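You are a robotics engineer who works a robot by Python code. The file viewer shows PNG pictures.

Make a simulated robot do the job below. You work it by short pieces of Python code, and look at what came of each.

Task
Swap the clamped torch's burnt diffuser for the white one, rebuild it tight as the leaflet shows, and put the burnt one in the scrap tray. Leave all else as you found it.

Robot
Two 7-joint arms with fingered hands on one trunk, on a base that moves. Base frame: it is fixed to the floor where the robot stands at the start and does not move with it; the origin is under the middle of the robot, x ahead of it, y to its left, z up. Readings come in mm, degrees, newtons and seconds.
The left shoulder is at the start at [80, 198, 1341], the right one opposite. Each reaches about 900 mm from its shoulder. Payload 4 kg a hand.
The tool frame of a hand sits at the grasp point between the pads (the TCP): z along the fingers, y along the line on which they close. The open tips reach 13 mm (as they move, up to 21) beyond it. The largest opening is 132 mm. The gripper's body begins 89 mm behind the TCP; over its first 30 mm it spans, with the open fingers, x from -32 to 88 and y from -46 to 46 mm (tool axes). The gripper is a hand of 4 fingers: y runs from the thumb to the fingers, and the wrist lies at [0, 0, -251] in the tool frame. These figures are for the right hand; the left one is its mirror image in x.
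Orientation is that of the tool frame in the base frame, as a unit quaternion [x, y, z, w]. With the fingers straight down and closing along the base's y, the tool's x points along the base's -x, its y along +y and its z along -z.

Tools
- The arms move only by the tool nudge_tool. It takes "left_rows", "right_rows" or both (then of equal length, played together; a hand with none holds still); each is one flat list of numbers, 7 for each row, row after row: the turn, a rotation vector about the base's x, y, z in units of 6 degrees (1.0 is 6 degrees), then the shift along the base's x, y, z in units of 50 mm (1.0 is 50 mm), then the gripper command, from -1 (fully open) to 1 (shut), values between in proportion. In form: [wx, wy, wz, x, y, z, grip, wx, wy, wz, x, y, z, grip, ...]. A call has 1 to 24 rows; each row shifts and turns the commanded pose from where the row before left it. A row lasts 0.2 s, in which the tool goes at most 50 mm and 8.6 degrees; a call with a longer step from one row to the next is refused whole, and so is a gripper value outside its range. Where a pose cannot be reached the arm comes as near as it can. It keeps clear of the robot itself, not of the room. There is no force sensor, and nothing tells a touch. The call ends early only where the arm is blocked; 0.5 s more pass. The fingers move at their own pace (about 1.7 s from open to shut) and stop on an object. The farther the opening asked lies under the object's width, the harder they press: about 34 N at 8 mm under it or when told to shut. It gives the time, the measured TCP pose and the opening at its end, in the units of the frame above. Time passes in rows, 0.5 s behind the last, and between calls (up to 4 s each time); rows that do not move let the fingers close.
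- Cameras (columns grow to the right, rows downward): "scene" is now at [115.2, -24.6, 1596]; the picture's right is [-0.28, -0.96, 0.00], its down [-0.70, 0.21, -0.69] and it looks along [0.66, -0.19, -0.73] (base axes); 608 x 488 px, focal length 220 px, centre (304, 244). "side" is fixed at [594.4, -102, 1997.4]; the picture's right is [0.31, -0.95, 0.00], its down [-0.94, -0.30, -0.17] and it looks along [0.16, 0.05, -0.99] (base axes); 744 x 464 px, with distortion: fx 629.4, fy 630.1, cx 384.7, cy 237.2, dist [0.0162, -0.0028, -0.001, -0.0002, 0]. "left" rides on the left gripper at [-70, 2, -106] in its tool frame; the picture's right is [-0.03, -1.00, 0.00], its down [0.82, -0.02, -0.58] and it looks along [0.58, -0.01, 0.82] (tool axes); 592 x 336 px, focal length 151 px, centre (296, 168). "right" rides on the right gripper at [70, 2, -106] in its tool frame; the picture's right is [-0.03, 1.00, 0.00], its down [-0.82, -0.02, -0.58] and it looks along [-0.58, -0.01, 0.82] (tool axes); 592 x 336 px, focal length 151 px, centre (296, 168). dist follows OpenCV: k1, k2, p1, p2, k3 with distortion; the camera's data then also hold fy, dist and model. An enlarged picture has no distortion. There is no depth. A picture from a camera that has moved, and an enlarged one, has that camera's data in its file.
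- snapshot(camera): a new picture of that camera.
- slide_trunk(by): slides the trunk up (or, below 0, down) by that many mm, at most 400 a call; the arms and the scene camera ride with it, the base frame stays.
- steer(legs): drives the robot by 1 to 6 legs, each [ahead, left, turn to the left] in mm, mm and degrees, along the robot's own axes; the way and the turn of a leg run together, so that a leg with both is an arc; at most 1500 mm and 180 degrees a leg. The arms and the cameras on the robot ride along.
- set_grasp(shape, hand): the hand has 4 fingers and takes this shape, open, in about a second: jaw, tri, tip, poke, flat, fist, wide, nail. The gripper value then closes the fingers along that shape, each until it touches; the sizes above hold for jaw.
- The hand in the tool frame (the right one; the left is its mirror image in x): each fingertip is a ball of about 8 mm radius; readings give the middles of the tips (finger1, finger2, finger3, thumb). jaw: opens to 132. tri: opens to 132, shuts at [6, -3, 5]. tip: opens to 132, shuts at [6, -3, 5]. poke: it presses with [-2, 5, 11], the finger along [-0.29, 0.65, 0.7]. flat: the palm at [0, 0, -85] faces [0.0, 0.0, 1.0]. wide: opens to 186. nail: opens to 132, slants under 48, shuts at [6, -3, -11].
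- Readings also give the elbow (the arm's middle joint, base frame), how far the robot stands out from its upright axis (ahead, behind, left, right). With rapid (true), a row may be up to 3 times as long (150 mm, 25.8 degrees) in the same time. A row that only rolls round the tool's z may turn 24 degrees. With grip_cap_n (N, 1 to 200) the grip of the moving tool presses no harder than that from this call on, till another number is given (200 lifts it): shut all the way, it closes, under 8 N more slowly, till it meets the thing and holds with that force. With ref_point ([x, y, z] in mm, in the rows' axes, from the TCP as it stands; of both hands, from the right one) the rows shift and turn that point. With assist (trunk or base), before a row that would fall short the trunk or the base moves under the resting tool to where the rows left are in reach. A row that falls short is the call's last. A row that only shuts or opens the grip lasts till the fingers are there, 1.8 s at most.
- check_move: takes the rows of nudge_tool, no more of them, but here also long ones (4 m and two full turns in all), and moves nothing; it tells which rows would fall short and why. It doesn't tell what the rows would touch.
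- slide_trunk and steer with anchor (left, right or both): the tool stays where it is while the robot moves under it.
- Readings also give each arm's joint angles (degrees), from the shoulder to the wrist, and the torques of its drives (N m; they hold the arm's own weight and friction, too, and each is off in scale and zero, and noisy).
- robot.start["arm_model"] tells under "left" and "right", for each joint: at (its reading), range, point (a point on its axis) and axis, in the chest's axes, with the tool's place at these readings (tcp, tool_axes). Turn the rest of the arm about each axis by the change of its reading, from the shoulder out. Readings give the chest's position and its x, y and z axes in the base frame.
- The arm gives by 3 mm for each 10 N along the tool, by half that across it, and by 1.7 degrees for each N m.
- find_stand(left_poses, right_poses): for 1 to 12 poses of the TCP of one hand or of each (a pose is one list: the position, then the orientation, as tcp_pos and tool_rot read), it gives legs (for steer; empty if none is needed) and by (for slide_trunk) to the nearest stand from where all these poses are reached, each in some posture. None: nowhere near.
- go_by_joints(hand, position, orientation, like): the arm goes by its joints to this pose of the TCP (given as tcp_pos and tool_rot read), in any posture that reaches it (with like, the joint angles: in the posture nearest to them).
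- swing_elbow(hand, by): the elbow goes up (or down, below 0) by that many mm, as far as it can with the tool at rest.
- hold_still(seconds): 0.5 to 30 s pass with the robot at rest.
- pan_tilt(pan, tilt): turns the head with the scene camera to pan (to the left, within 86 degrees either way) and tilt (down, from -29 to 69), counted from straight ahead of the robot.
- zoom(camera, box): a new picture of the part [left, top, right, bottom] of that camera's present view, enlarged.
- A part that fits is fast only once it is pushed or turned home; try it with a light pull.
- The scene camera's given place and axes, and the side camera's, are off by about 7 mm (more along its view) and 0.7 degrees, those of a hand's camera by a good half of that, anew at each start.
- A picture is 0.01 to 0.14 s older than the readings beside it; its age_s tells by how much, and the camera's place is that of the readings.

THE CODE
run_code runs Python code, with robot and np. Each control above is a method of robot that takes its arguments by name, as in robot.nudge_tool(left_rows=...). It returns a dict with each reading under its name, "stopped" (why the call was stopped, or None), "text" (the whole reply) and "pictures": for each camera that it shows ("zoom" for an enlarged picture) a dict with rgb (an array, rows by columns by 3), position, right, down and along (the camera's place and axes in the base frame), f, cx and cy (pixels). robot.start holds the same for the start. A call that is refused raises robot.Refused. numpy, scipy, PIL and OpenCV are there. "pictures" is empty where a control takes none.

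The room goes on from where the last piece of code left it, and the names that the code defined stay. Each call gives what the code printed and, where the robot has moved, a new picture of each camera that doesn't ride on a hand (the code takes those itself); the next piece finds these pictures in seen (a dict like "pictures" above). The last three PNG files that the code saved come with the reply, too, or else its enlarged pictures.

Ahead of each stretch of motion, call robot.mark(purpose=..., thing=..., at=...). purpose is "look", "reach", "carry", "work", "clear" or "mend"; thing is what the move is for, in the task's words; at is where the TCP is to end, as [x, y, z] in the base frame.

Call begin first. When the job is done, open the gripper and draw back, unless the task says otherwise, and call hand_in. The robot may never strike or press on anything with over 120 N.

Request:
begin()

```text
The code runs in /workdir/runs/start0.
time_s: 0.0
left_tcp_pos: [603.2, 120.3, 1140.5]
left_tool_rot: [0.001, 1.0, 0.0, 0.0]
left_gripper_width: 131.9
left_shape: jaw
left_fingertips: [[-18.0, 73.3, 5.0], [18.5, 73.7, 4.5], [17.7, -73.0, 4.4], [-17.9, -74.7, 5.2]]
left_joint angles: [-8.4, 32.9, 77.3, 6.0, 112.1, 157.1, -149.5]
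left_joint torques: [2.92, 16.08, 12.36, 5.1, 0.03, -0.03, -0.06]
left_elbow: [315.5, 162.7, 1289.5]
right_tcp_pos: [340.8, -187.2, 986.1]
right_tool_rot: [0.001, 1.0, -0.001, -0.001]
right_gripper_width: 131.9
right_shape: jaw
right_fingertips: [[17.9, 73.9, 5.9], [-18.6, 73.9, 5.8], [-18.2, -73.9, 5.3], [18.4, -73.7, 5.6]]
right_joint angles: [-2.2, -60.2, 90.7, 86.9, 108.5, 161.0, 20.7]
right_joint torques: [-0.85, 2.84, 10.24, 6.27, -0.19, -0.01, -0.07]
right_elbow: [49.8, -198.7, 1132.5]
trunk travel left (down, up): [-750.0, 90.0]
robot x, y, heading: [-1.6, 2.2, -0.1]
stands out: [698.0, 275.0, 275.0, 275.0]
chest position: [2.6, 0.2, 1340.5]
chest axes: [[1.0, 0.0, -0.002], [0.0, 1.0, 0.0002], [0.002, -0.0002, 1.0]]
head pan, tilt: [-16.5, 46.6]
at 0 s; pictures: scene, side
```

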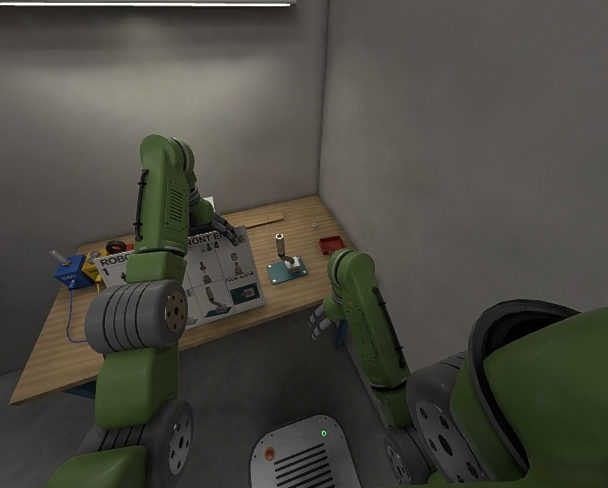

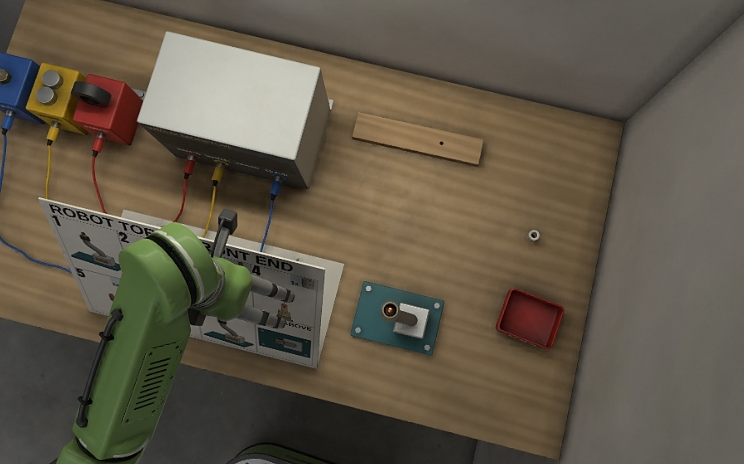

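```python
from PIL import Image
import pprint
def save(p,name,scale=1):
    im=Image.fromarray(np.array(p['rgb']).astype('uint8'))
    if scale!=1: im=im.resize((int(im.width*scale),int(im.height*scale)),Image.LANCZOS)
    im.save(name)
def cam(p): return {k:(np.round(v,4).tolist() if k!='rgb' and not isinstance(v,str) else None) for k,v in p.items() if k!='rgb'}
print(robot.start.keys())
r=robot.zoom(camera='scene',box=[90,215,270,335]); save(r['pictures']['zoom'],'a.png'); print(cam(r['pictures']['zoom']), r['pictures']['zoom']['rgb'].shape)
r=robot.zoom(camera='scene',box=[250,210,360,300]); save(r['pictures']['zoom'],'b.png')
r=robot.zoom(camera='side',box=[340,210,580,370]); save(r['pictures']['zoom'],'c.png')
pprint.pprint(robot.start['arm_model'])
```

```text
dict_keys(['stopped', 'text', 'time_s', 'left_tcp_pos', 'left_tool_rot', 'left_gripper_width', 'left_shape', 'left_fingertips', 'left_joint angles', 'left_joint torques', 'left_elbow', 'right_tcp_pos', 'right_tool_rot', 'right_gripper_width', 'right_shape', 'right_fingertips', 'right_joint angles', 'right_joint torques', 'right_elbow', 'trunk travel left (down, up)', 'robot x, y, heading', 'stands out', 'chest position', 'chest axes', 'head pan, tilt', 'pictures', 'arm_model'])
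{'position': [115.2, -24.6, 1596.0], 'right': [-0.2838, -0.9589, 0.0003], 'down': [-0.6984, 0.2065, -0.6852], 'along': [0.657, -0.1947, -0.7283], 'f': 743.7, 'cx': 722.8, 'cy': 139.3, 'age_s': 0.048} (488, 608, 3)
{'left': {'at': [-8.39, 32.94, 77.28, 5.99, 112.07, 157.07, -149.54],
          'axis': [[-0.002, 0.0002, 1.0],
                   [-0.1458, -0.9893, 0.0],
                   [-0.1458, -0.9893, 0.0],
                   [-0.1458, -0.9893, 0.0],
                   [-0.8868, 0.1307, -0.4433],
                   [-0.748, 0.4391, 0.4976],
                   [-0.0032, 0.0004, 1.0]],
          'point': [[77.1, 197.9, 100.3],
                    [77.3, 197.9, 0.2],
                    [167.9, 184.5, -140.5],
                    [311.4, 163.4, -48.4],
                    [413.7, 148.3, -37.4],
                    [597.7, 121.1, 54.6],
                    [598.0, 121.1, -15.4]],
          'range': [[-107.0, 107.0],
                    [-66.0, 124.0],
                    [-26.0, 95.0],
                    [2.0, 147.0],
                    [-164.0, 164.0],
                    [-164.0, 164.0],
                    [-172.0, 172.0]],
          'slides': [False, False, False, False, False, False, False],
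          'tcp': [598.5, 121.0, -196.8],
          'tool_axes': [[-1.0, -0.0001, -0.0032],
                        [-0.0001, 1.0, -0.0004],
                        [0.0032, -0.0004, -1.0]]},
 'right': {'at': [-2.17, -60.24, 90.73, 86.88, 108.49, 161.02, 20.65],
           'axis': [[0.002, -0.0002, -1.0],
                    [0.0378, -0.9993, 0.0003],
                    [0.0378, -0.9993, 0.0003],
                    [0.0378, -0.9993, 0.0003],
                    [0.8865, 0.0337, 0.4615],
                    [0.8118, 0.3053, -0.4978],
                    [0.0029, -0.0001, -1.0]],
           'point': [[77.1, -197.2, 100.4],
                     [77.3, -197.2, 0.3],
                     [-68.2, -202.7, -83.3],
                     [48.2, -198.4, -209.5],
                     [151.4, -194.5, -196.4],
                     [335.3, -187.5, -100.7],
                     [335.6, -187.5, -170.7]],
           'range': [[-107.0, 107.0],
                     [-66.0, 124.0],
                     [-26.0, 95.0],
                     [2.0, 147.0],
                     [-164.0, 164.0],
                     [-164.0, 164.0],
                     [-172.0, 172.0]],
           'slides': [False, False, False, False, False, False, False],
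           'tcp': [336.1, -187.5, -352.0],
           'tool_axes': [[-1.0, 0.0, -0.0029],
                         [0.0, 1.0, -0.0001],
                         [0.0029, -0.0001, -1.0]]}}
at 0 s; pictures: a.png, b.png, c.png
```

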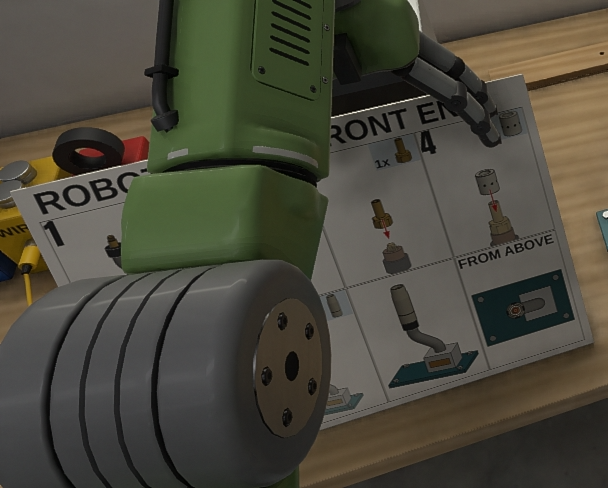

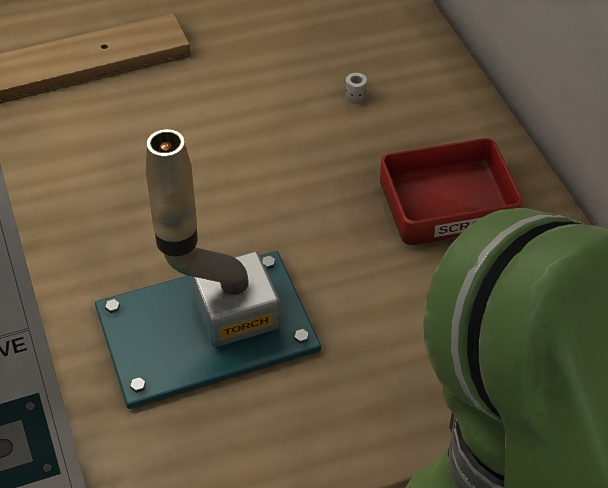

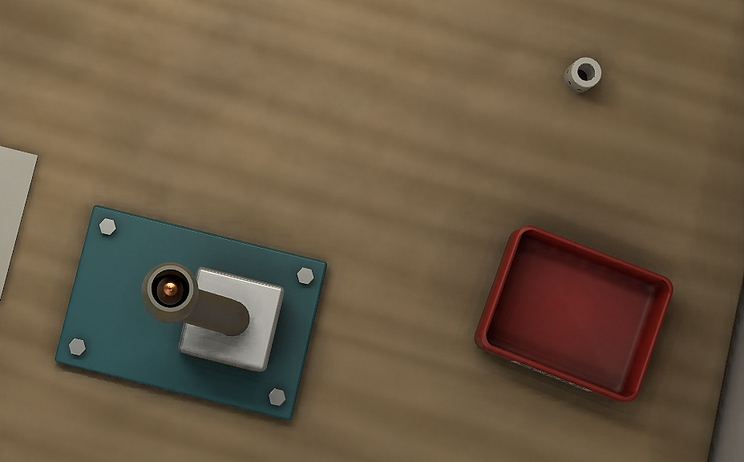

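```python
r=robot.snapshot(camera='left'); save(r['pictures']['left'],'a.png',2); print(cam(r['pictures']['left']))
r=robot.snapshot(camera='right'); save(r['pictures']['right'],'b.png',2); print(cam(r['pictures']['right']))
r=robot.zoom(camera='side',box=[30,180,350,380]); save(r['pictures']['zoom'],'c.png',1.5)
```

```text
{'position': [673.7, 121.1, 1247.5], 'right': [0.0248, -0.9997, -0.0002], 'down': [-0.8151, -0.0203, 0.5789], 'along': [-0.5788, -0.0141, -0.8154], 'f': 151.2, 'cx': 296.0, 'cy': 168.0, 'age_s': 0.025}
{'position': [269.4, -186.4, 1092.8], 'right': [0.0244, 0.9997, -0.0004], 'down': [0.8163, -0.0197, 0.5773], 'along': [0.5772, -0.0144, -0.8165], 'f': 151.2, 'cx': 296.0, 'cy': 168.0, 'age_s': 0.045}
at 0 s; pictures: a.png, b.png, c.png
```

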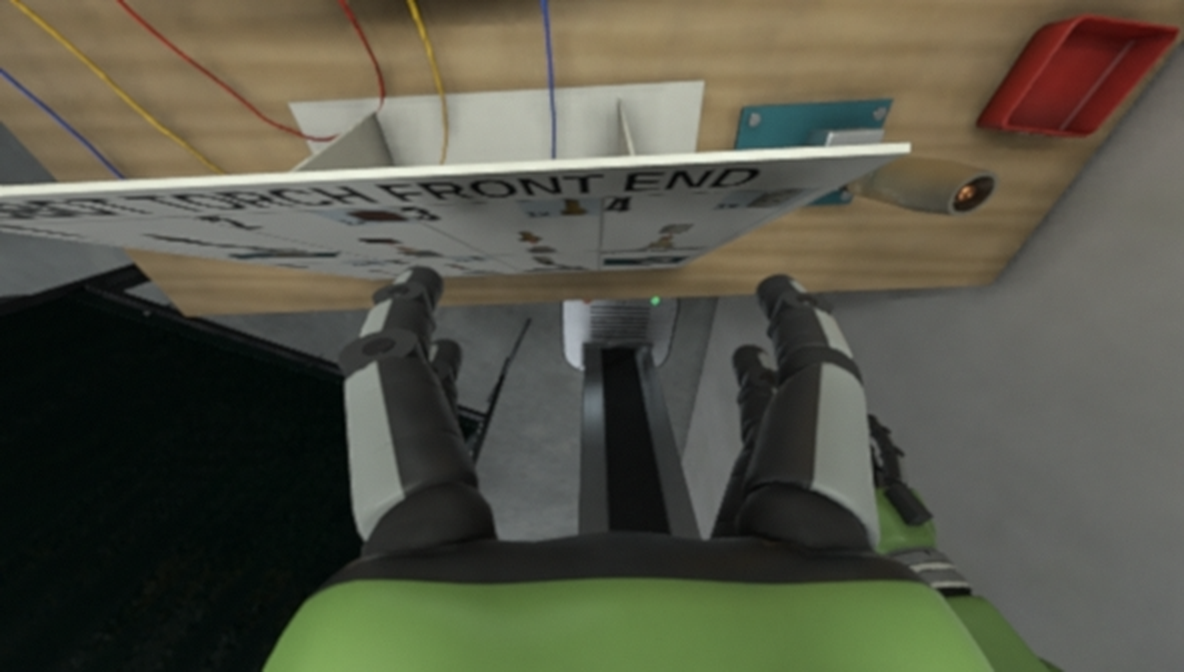

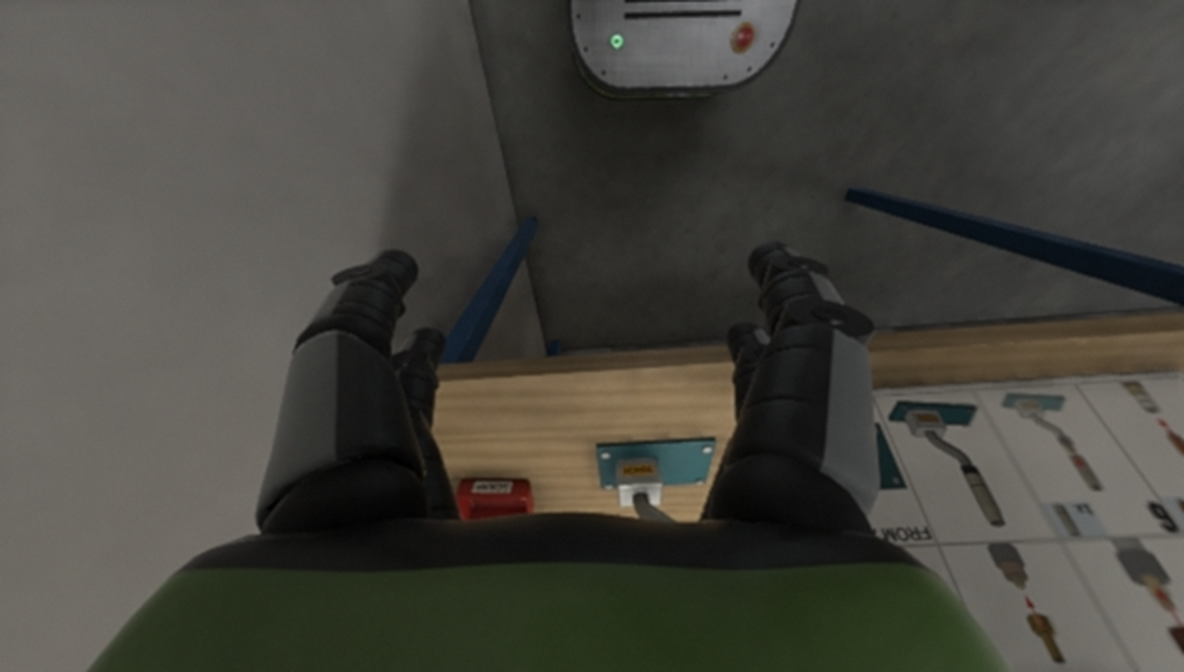

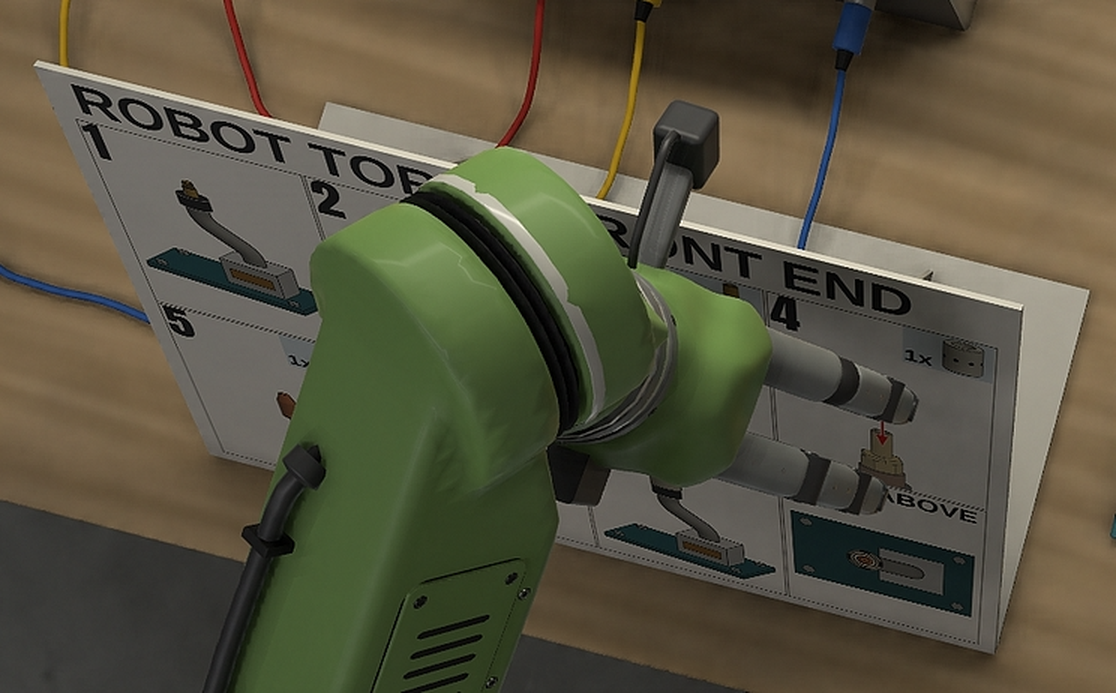

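```python
r=robot.zoom(camera='right',box=[420,180,592,336]); 
im=Image.fromarray(np.array(r['pictures']['zoom']['rgb']).astype('uint8')).rotate(180); im=im.resize((im.width*2,im.height*2),Image.LANCZOS); im.save('a.png')
r=robot.zoom(camera='left',box=[40,70,220,160]); save(r['pictures']['zoom'],'b.png',2)
r=robot.zoom(camera='left',box=[220,70,400,160]); save(r['pictures']['zoom'],'c.png',2)
```

```text
at 0 s; pictures: a.png, b.png, c.png
```

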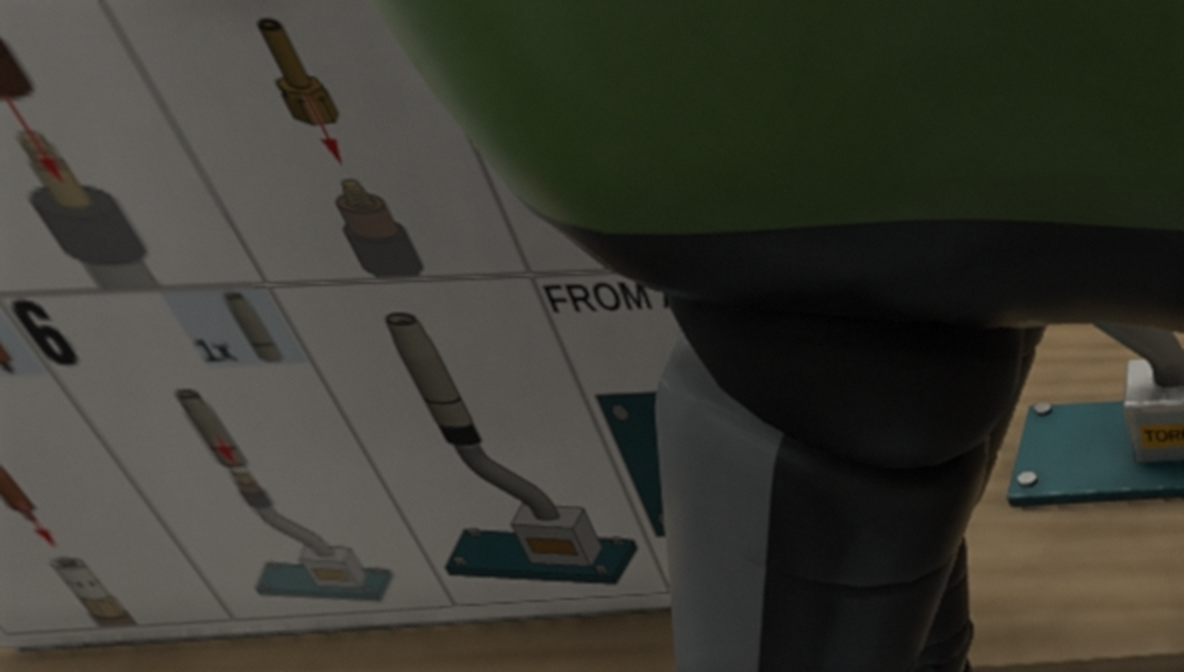

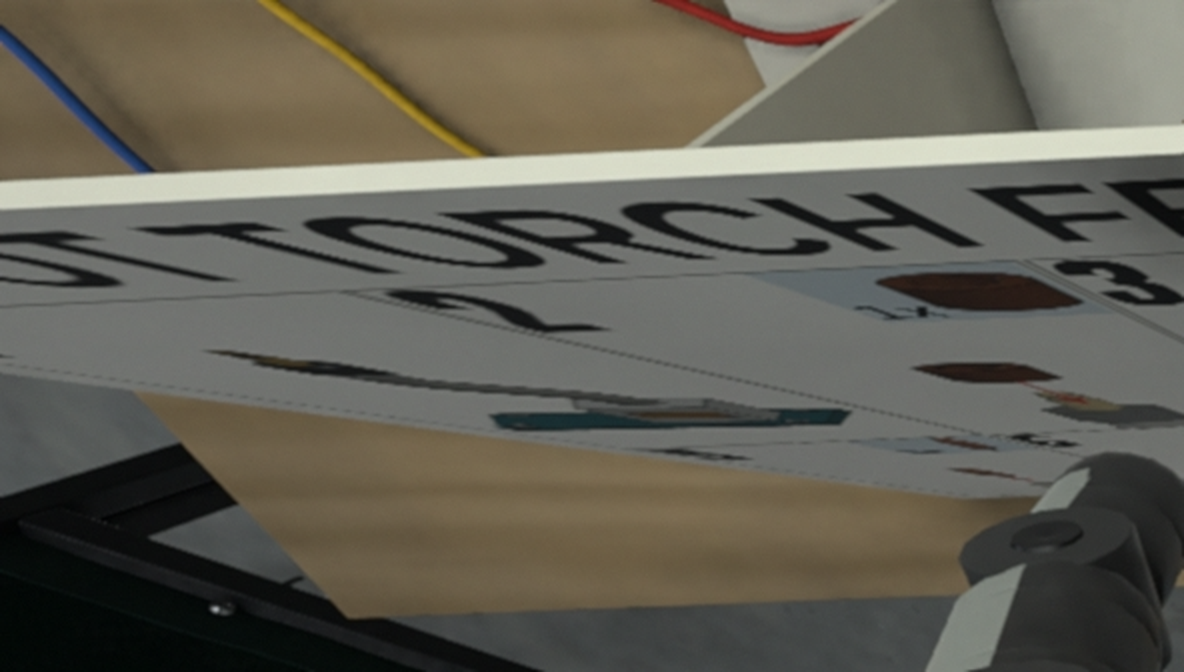

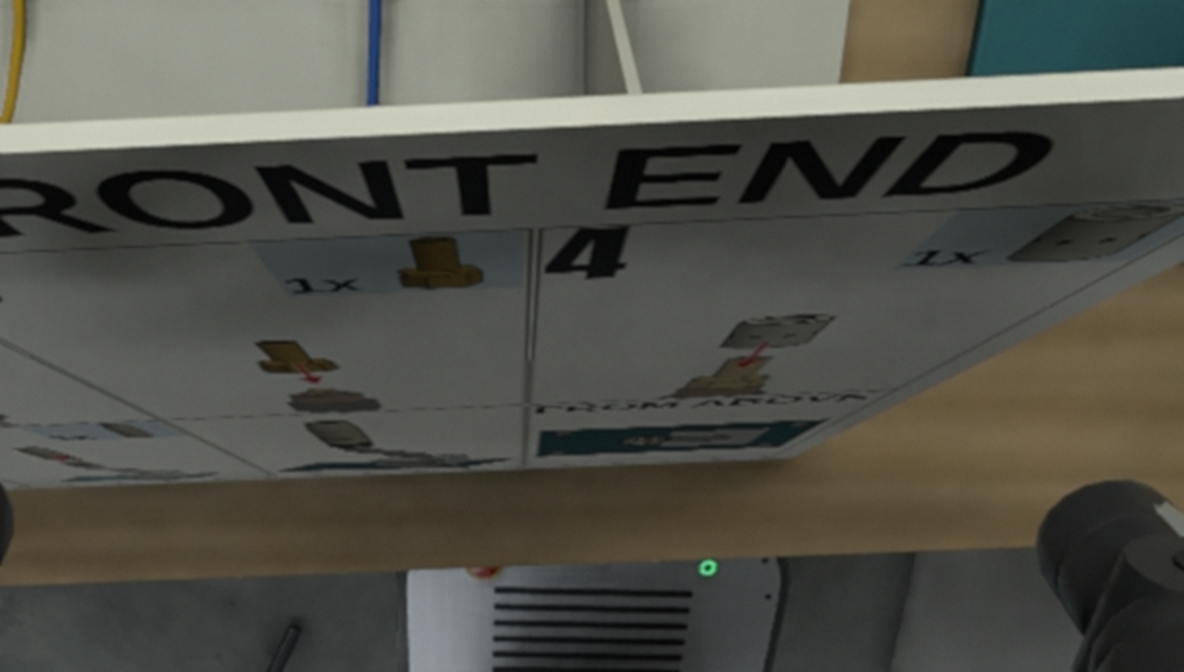

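```python
def zz(camera,box,name=None,scale=1,rot=0,gain=1.0):
    r=robot.zoom(camera=camera,box=box); p=r['pictures']['zoom']
    if name:
        a=np.clip(np.array(p['rgb']).astype(float)*gain,0,255).astype('uint8')
        im=Image.fromarray(a)
        if scale!=1: im=im.resize((int(im.width*scale),int(im.height*scale)),Image.LANCZOS)
        if rot: im=im.rotate(rot,expand=True)
        im.save(name)
    return p
zz('right',[500,185,592,265],'a.png',2,180,1.8)
zz('scene',[190,235,260,295],'b.png',1.7,0,1.6)
zz('scene',[258,228,312,278],'c.png',1.7,0,1.4)
```

```text
at 0 s; pictures: a.png, b.png, c.png
```

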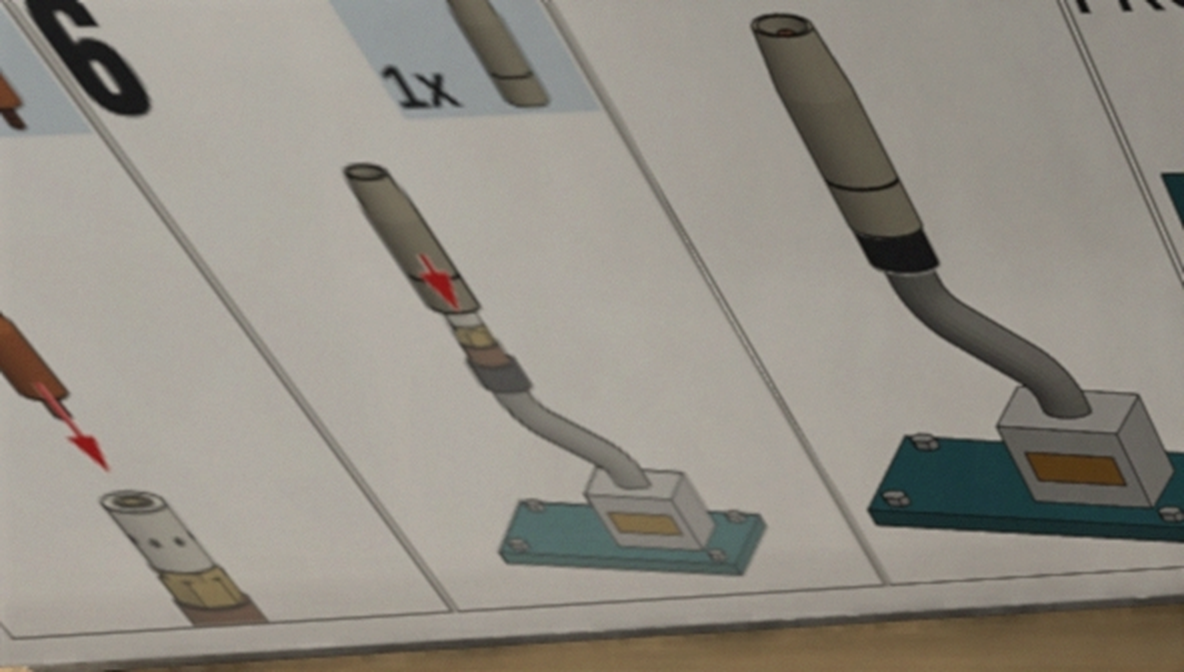

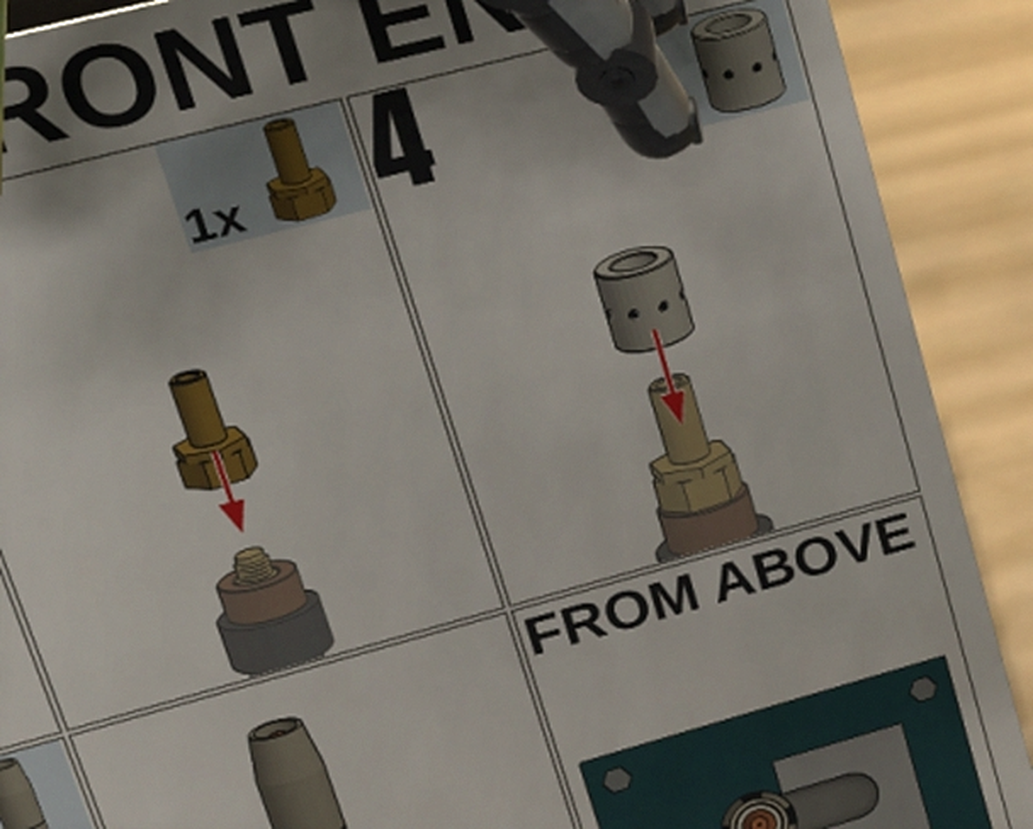

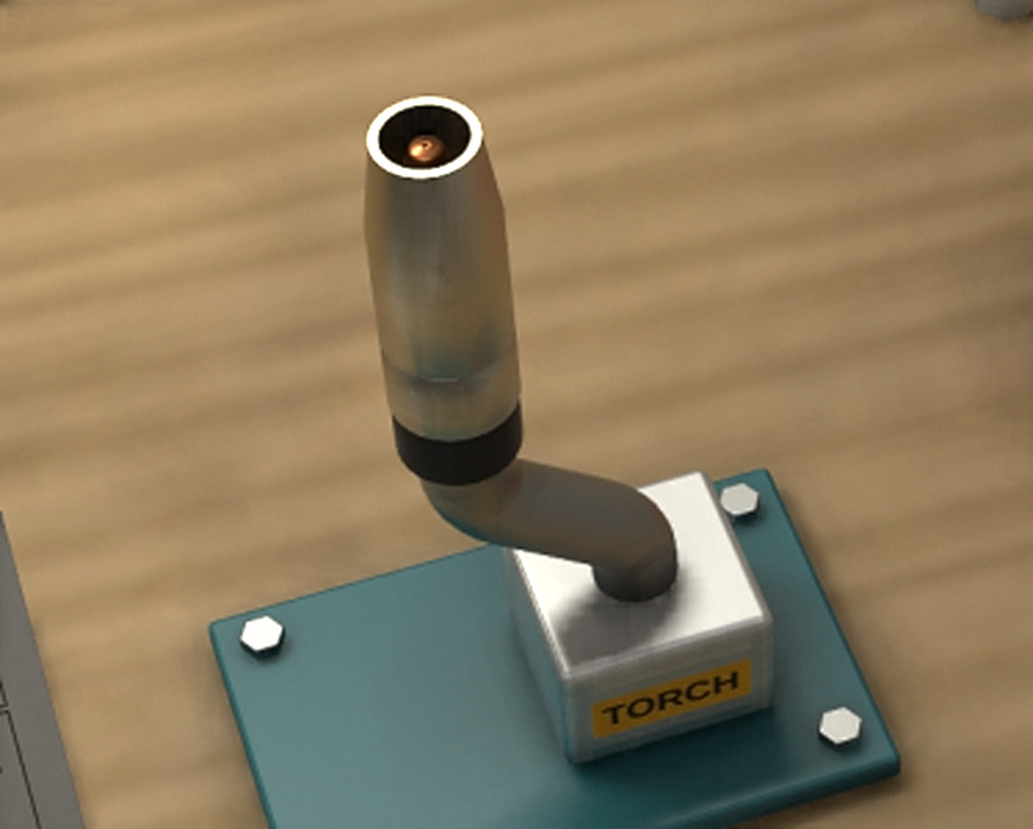

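```python
def ray(p,u,v):
    d=np.array(p['along'])+np.array(p['right'])*(u-p['cx'])/p['f']+np.array(p['down'])*(v-p['cy'])/p.get('fy',p['f'])
    return np.array(p['position'],float),d/np.linalg.norm(d)
def tri(rays):
    A=np.zeros((3,3));b=np.zeros(3)
    for o,d in rays:
        M=np.eye(3)-np.outer(d,d);A+=M;b+=M@o
    x=np.linalg.solve(A,b)
    return x,[float(np.linalg.norm((np.eye(3)-np.outer(d,d))@(x-o))) for o,d in rays]
def proj(p,X):
    d=np.array(X,float)-np.array(p['position']); z=d@np.array(p['along'])
    return np.array([p['cx']+p['f']*(d@np.array(p['right']))/z, p['cy']+p.get('fy',p['f'])*(d@np.array(p['down']))/z])
def onz(p,u,v,z):
    o,d=ray(p,u,v); return o+d*(z-o[2])/d[2]
S1=zz('side',[342,272,462,362],'a.png',1.5); print(cam(S1),S1['rgb'].shape)
C1=zz('scene',[258,228,318,288],'b.png',1.5); print(cam(C1),C1['rgb'].shape)
C2=zz('scene',[296,210,356,260],'c.png',1.5); print(cam(C2),C2['rgb'].shape)
```

```text
{'position': [594.4, -102.0, 1997.4], 'right': [0.3067, -0.9518, 0.0], 'down': [-0.9381, -0.3023, -0.1688], 'along': [0.1606, 0.0518, -0.9857], 'f': 3232.3, 'cx': 283.2, 'cy': -178.6, 'age_s': 0.078} (462, 744, 3)
{'position': [115.2, -24.6, 1596.0], 'right': [-0.2838, -0.9589, 0.0003], 'down': [-0.6984, 0.2065, -0.6852], 'along': [0.657, -0.1947, -0.7283], 'f': 1790.9, 'cx': 434.1, 'cy': 130.1, 'age_s': 0.048} (488, 608, 3)
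{'position': [115.2, -24.6, 1596.0], 'right': [-0.2838, -0.9589, 0.0003], 'down': [-0.6984, 0.2065, -0.6852], 'along': [0.657, -0.1947, -0.7283], 'f': 2149.0, 'cx': 89.3, 'cy': 331.8, 'age_s': 0.048} (488, 608, 3)
at 0 s; pictures: a.png, b.png, c.png
```

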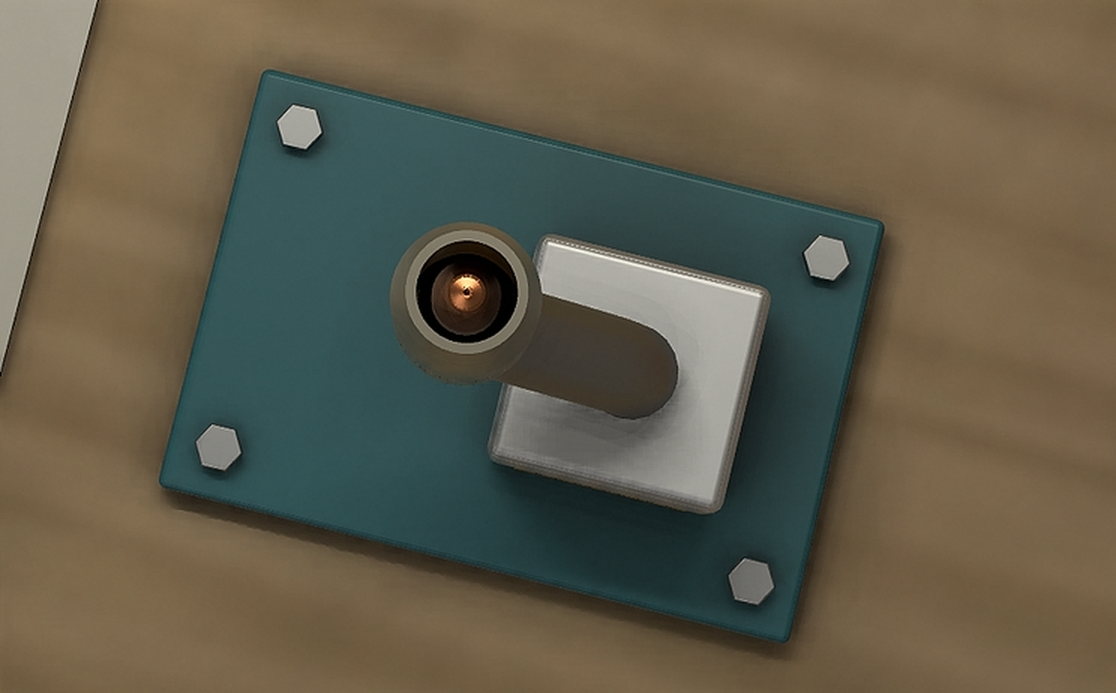

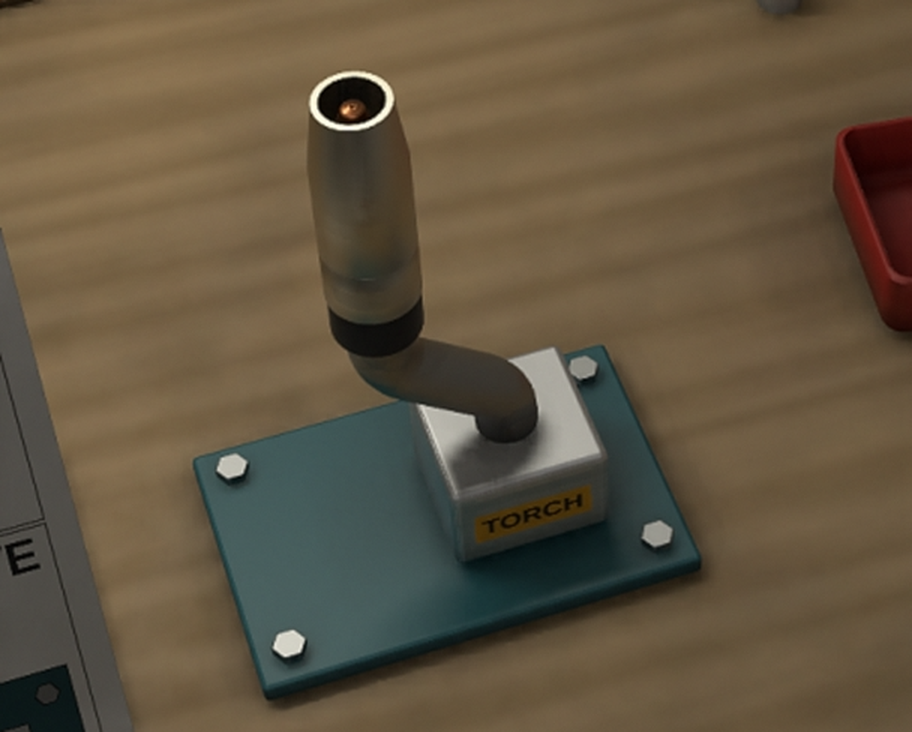

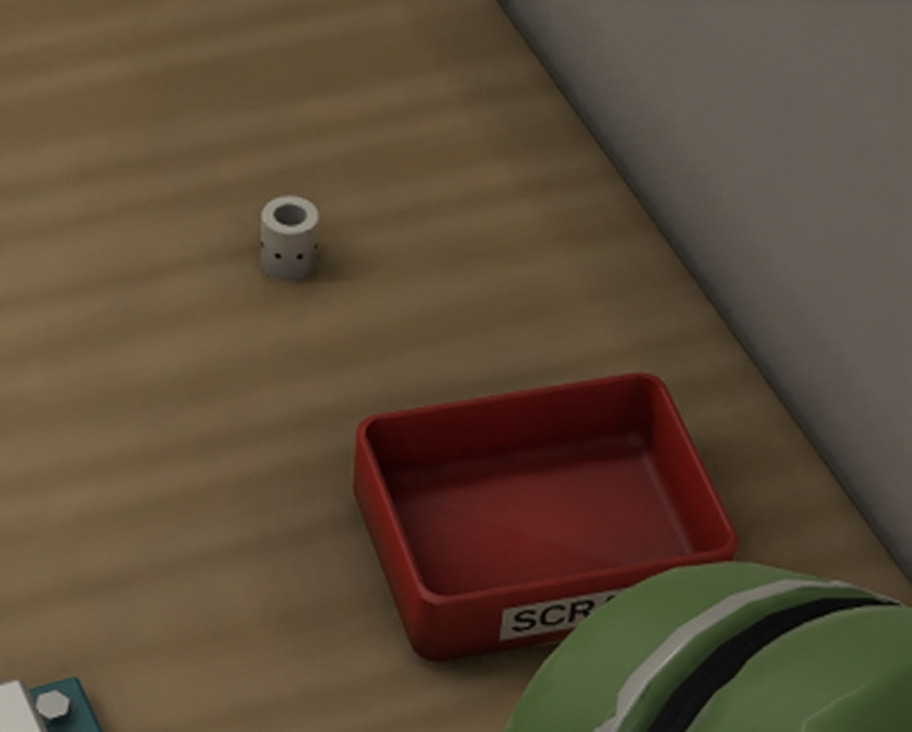

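```python
k=1.5
def R(p,u,v,k=1.5): return ray(p,(u+0.5)/k-0.5,(v+0.5)/k-0.5)
pts={'noz':((466,291),(351.5,100)),'b1':((299,127),(231,466)),'b2':((826,258),(583,368)),'b3':((751,581),(657,533)),'b4':((218,447),(289,643))}
for n,(a,b) in pts.items(): print(n,tri([R(S1,*a),R(C1,*b)]))
S2=zz('side',[490,215,590,355],'a.png',1.5); print(cam(S2))
S3=zz('side',[345,105,495,175],'b.png',1.5); print(cam(S3))
C3=zz('scene',[235,200,295,240],'c.png',1.5); print(cam(C3))
```

```text
noz (array([ 644.95231789,  -94.451076  , 1073.39912724]), [0.6669252488503781, 0.6669252488503351])
b1 (array([679.30148468, -45.0075047 , 883.42302087]), [0.9029292099724195, 0.9029292099723968])
b2 (array([ 687.86200796, -169.02479873,  882.04065407]), [0.733217501781323, 0.7332175017812664])
b3 (array([ 613.01386821, -173.75721732,  883.10064316]), [0.3113750756232041, 0.31137507562317707])
b4 (array([604.4739167 , -49.99298253, 884.12299336]), [0.7519701867816115, 0.7519701867816192])
{'position': [594.4, -102.0, 1997.4], 'right': [0.3067, -0.9518, 0.0], 'down': [-0.9381, -0.3023, -0.1688], 'along': [0.1606, 0.0518, -0.9857], 'f': 2079.0, 'cx': -140.5, 'cy': 73.1, 'age_s': 0.078}
{'position': [594.4, -102.0, 1997.4], 'right': [0.3067, -0.9518, 0.0], 'down': [-0.9381, -0.3023, -0.1688], 'along': [0.1606, 0.0518, -0.9857], 'f': 3124.0, 'cx': 197.0, 'cy': 712.0, 'age_s': 0.078}
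{'position': [115.2, -24.6, 1596.0], 'right': [-0.2838, -0.9589, 0.0003], 'down': [-0.6984, 0.2065, -0.6852], 'along': [0.657, -0.1947, -0.7283], 'f': 2231.2, 'cx': 699.2, 'cy': 487.2, 'age_s': 0.048}
at 0 s; pictures: a.png, b.png, c.png
```

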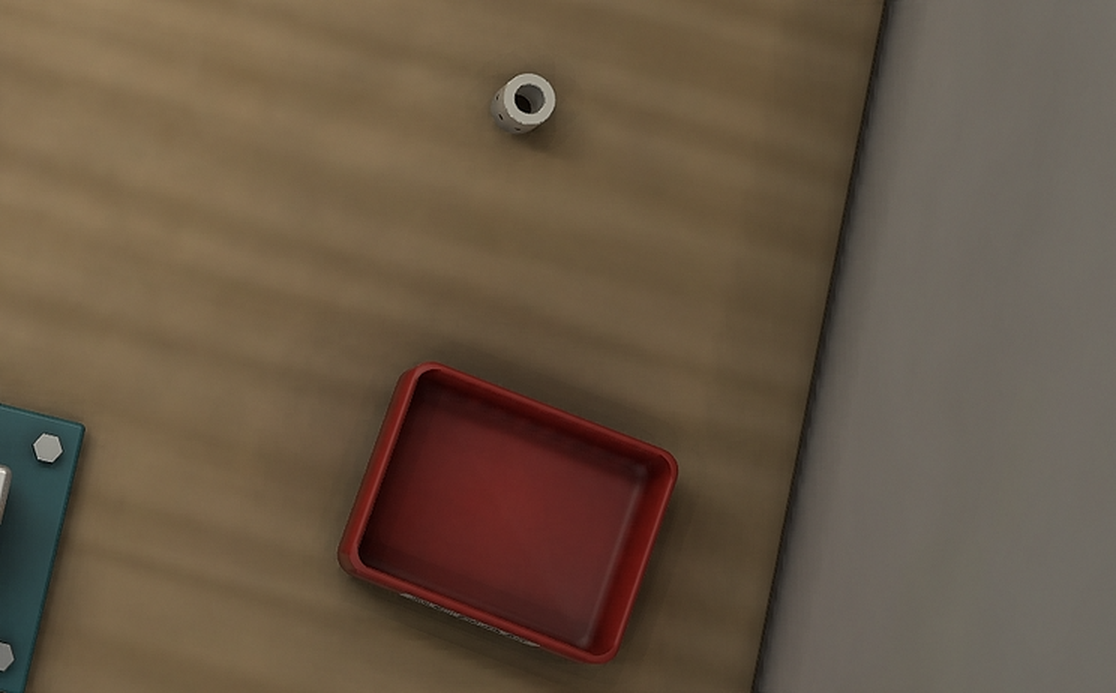

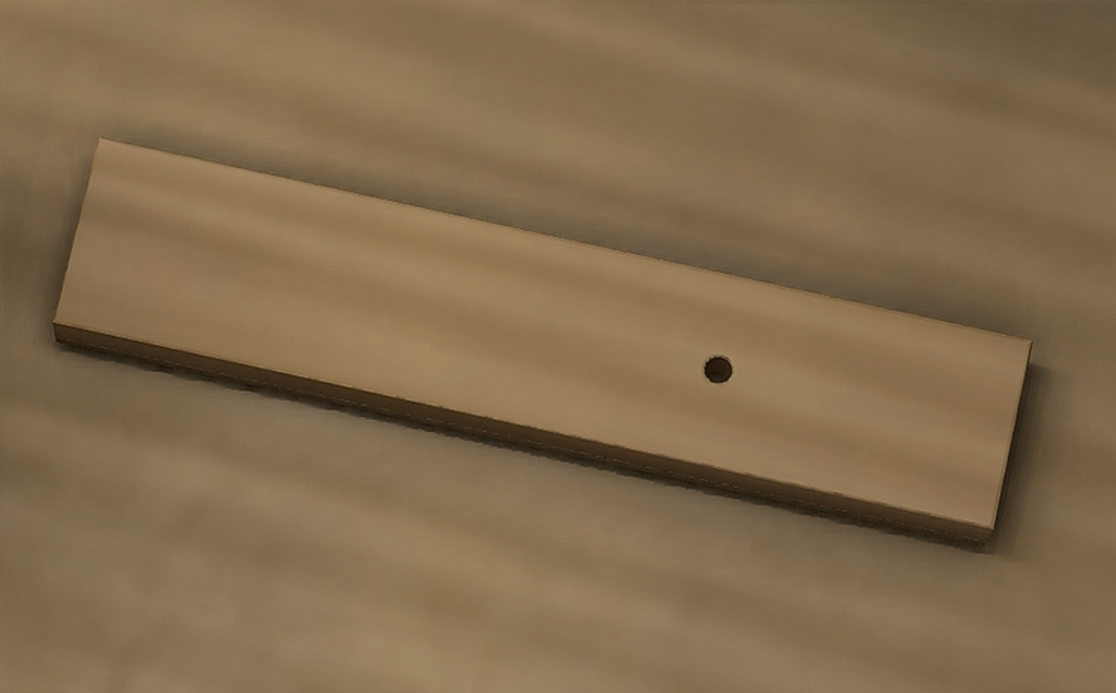

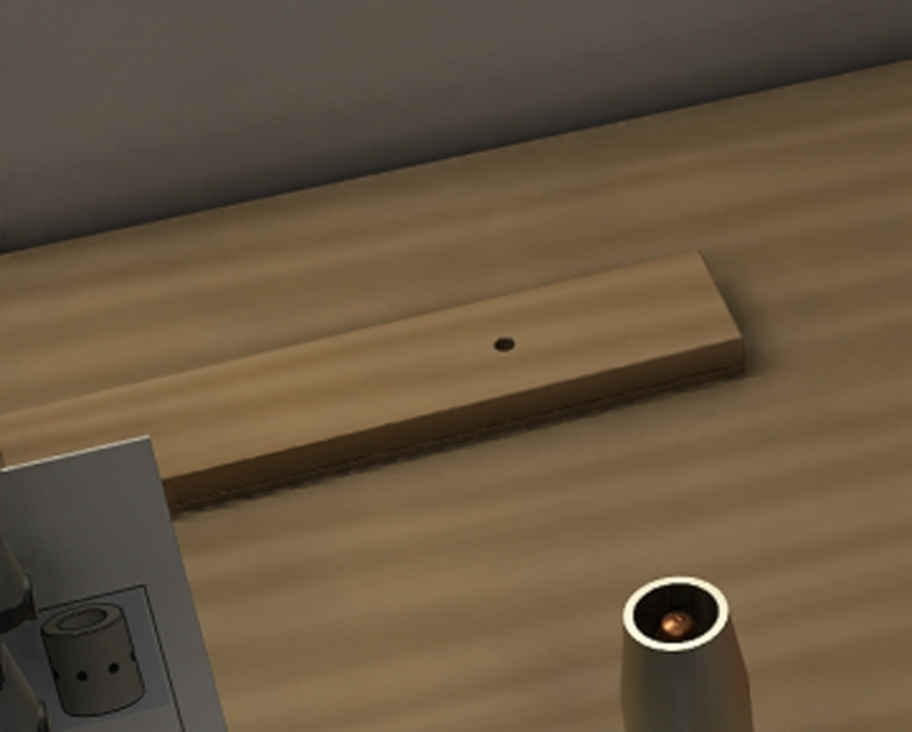

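```python
print('white top',tri([R(S2,529,99),R(C2,290,215)]))
print('hole',tri([R(S3,718,369),R(C3,504,344)]))
print('bar far right corner',tri([R(S3,1031,341),R(C3,699,251)]))
print('bar near right corner',tri([R(S3,993,528),R(C3,742,338)]))
print('bar near right corner bottom',tri([R(S3,988,545),R(C3,745,372)]))
print('tray c1',tri([R(S2,422,365),R(C2,364,420)]))
print('tray c2',tri([R(S2,676,457),R(C2,655,375)]))
print('tray c3',tri([R(S2,352,565),R(C2,428,600)]))
print('tray c4',tri([R(S2,607,660),R(C2,735,555)]))
# sizes
def sz(p,X,px,k=1.5): return px/k*((np.array(X)-np.array(p['position']))@np.array(p['along']))/p['f']
print('nozzle mouth OD',sz(S1,[645,-94,1073],124),'ID',sz(S1,[645,-94,1073],101),'OD',sz(S1,[645,-94,1040],152), 'diff', sz(S1,[645,-94,1040],70), 'tip', sz(S1,[645,-94,1065],38))
print('white OD',sz(S2,[840,-300,890],54),'ID',sz(S2,[840,-300,890],31))
print('hole',sz(S3,[950,-90,890],28))
print('wall', onz(S2,*(np.array([884,0])/1.5),868), onz(S2,*(np.array([752,690])/1.5),868))
# nozzle bottom
for v,nm in [((376,305),'noz bottom centre'),((377,330),'collar bottom centre')]:
    o,d=R(C1,*v); t=(645-o[0])/d[0]; print(nm,o+t*d)
```

```text
white top (array([ 860.20569544, -297.45902281,  889.67635548]), [1.1198537316185435, 1.1198537316186103])
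hole (array([974.22136516, -91.03410642, 885.072615  ]), [1.9559768281366192, 1.9559768281366092])
bar far right corner (array([1005.38500507, -162.81487501,  883.49971361]), [2.071815430832959, 2.071815430832889])
bar near right corner (array([ 956.44558738, -166.96250551,  883.85516715]), [1.6349170535542454, 1.6349170535542634])
bar near right corner bottom (array([ 956.81304098, -167.46504575,  868.84361666]), [1.2234082304334015, 1.2234082304334222])
tray c1 (array([ 754.44194514, -285.4158762 ,  900.18921976]), [1.2447635268817938, 1.244763526881642])
tray c2 (array([ 751.29052507, -379.89570464,  895.92689288]), [1.132793726566411, 1.1327937265662695])
tray c3 (array([ 680.18811345, -280.15672207,  900.27559071]), [0.0732226299201122, 0.07322262992011862])
tray c4 (array([ 676.3966135 , -375.02000965,  893.89504726]), [0.2289163765645645, 0.22891637656454394])
nozzle mouth OD 23.5220551227712 ID 19.159093285482992 OD 29.853250189235737 diff 13.748207323990142 tip 7.270175565386876
white OD 19.406946147186147 ID 11.141024640051308
hole 6.867320512163894
wall [ 941.66061712 -415.19596302  868.        ] [ 684.01519177 -433.23091359  868.        ]
noz bottom centre [645.         -95.47376005 986.69354912]
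collar bottom centre [645.        -94.919382  975.3219207]
at 0 s; pictures: none, as the robot has not moved
```

```python
Sf=zz('side',[0,0,744,464],'a.png',1.5); print(cam(Sf))
Cf=zz('scene',[0,150,380,455],'b.png',2); print(cam(Cf))
from scipy.spatial.transform import Rotation as Rot
def qdown(yaw): return (Rot.from_euler('z',yaw,degrees=True)*Rot.from_quat([0,1,0,0])).as_quat().tolist()
q=qdown(0)
r=robot.find_stand(right_poses=[[645,-94,1040]+q,[645,-94,1170]+q,[860,-297,882]+q,[716,-330,910]+q]); print(r['text'])
r=robot.find_stand(right_poses=[[645,-94,1040]+q,[645,-94,1170]+q,[860,-297,882]+q,[716,-330,910]+q,[974,-91,915]+q]); print(r['text'])
r=robot.find_stand(right_poses=[[645,-94,1040]+q,[645,-94,1170]+q,[860,-297,882]+q,[716,-330,910]+q],left_poses=[[645,-94,1040]+q,[645,-94,1170]+q]); print(r['text'])
```

```text
{'position': [594.4, -102.0, 1997.4], 'right': [0.3067, -0.9518, 0.0], 'down': [-0.9381, -0.3023, -0.1688], 'along': [0.1606, 0.0518, -0.9857], 'f': 628.6, 'cx': 383.2, 'cy': 235.7, 'age_s': 0.078}
{'position': [115.2, -24.6, 1596.0], 'right': [-0.2838, -0.9589, 0.0003], 'down': [-0.6984, 0.2065, -0.6852], 'along': [0.657, -0.1947, -0.7283], 'f': 352.3, 'cx': 486.4, 'cy': 150.4, 'age_s': 0.048}
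legs: None
by: None
legs: None
by: None
legs: None
by: None
at 0 s; pictures: scene, side, a.png, b.png
```

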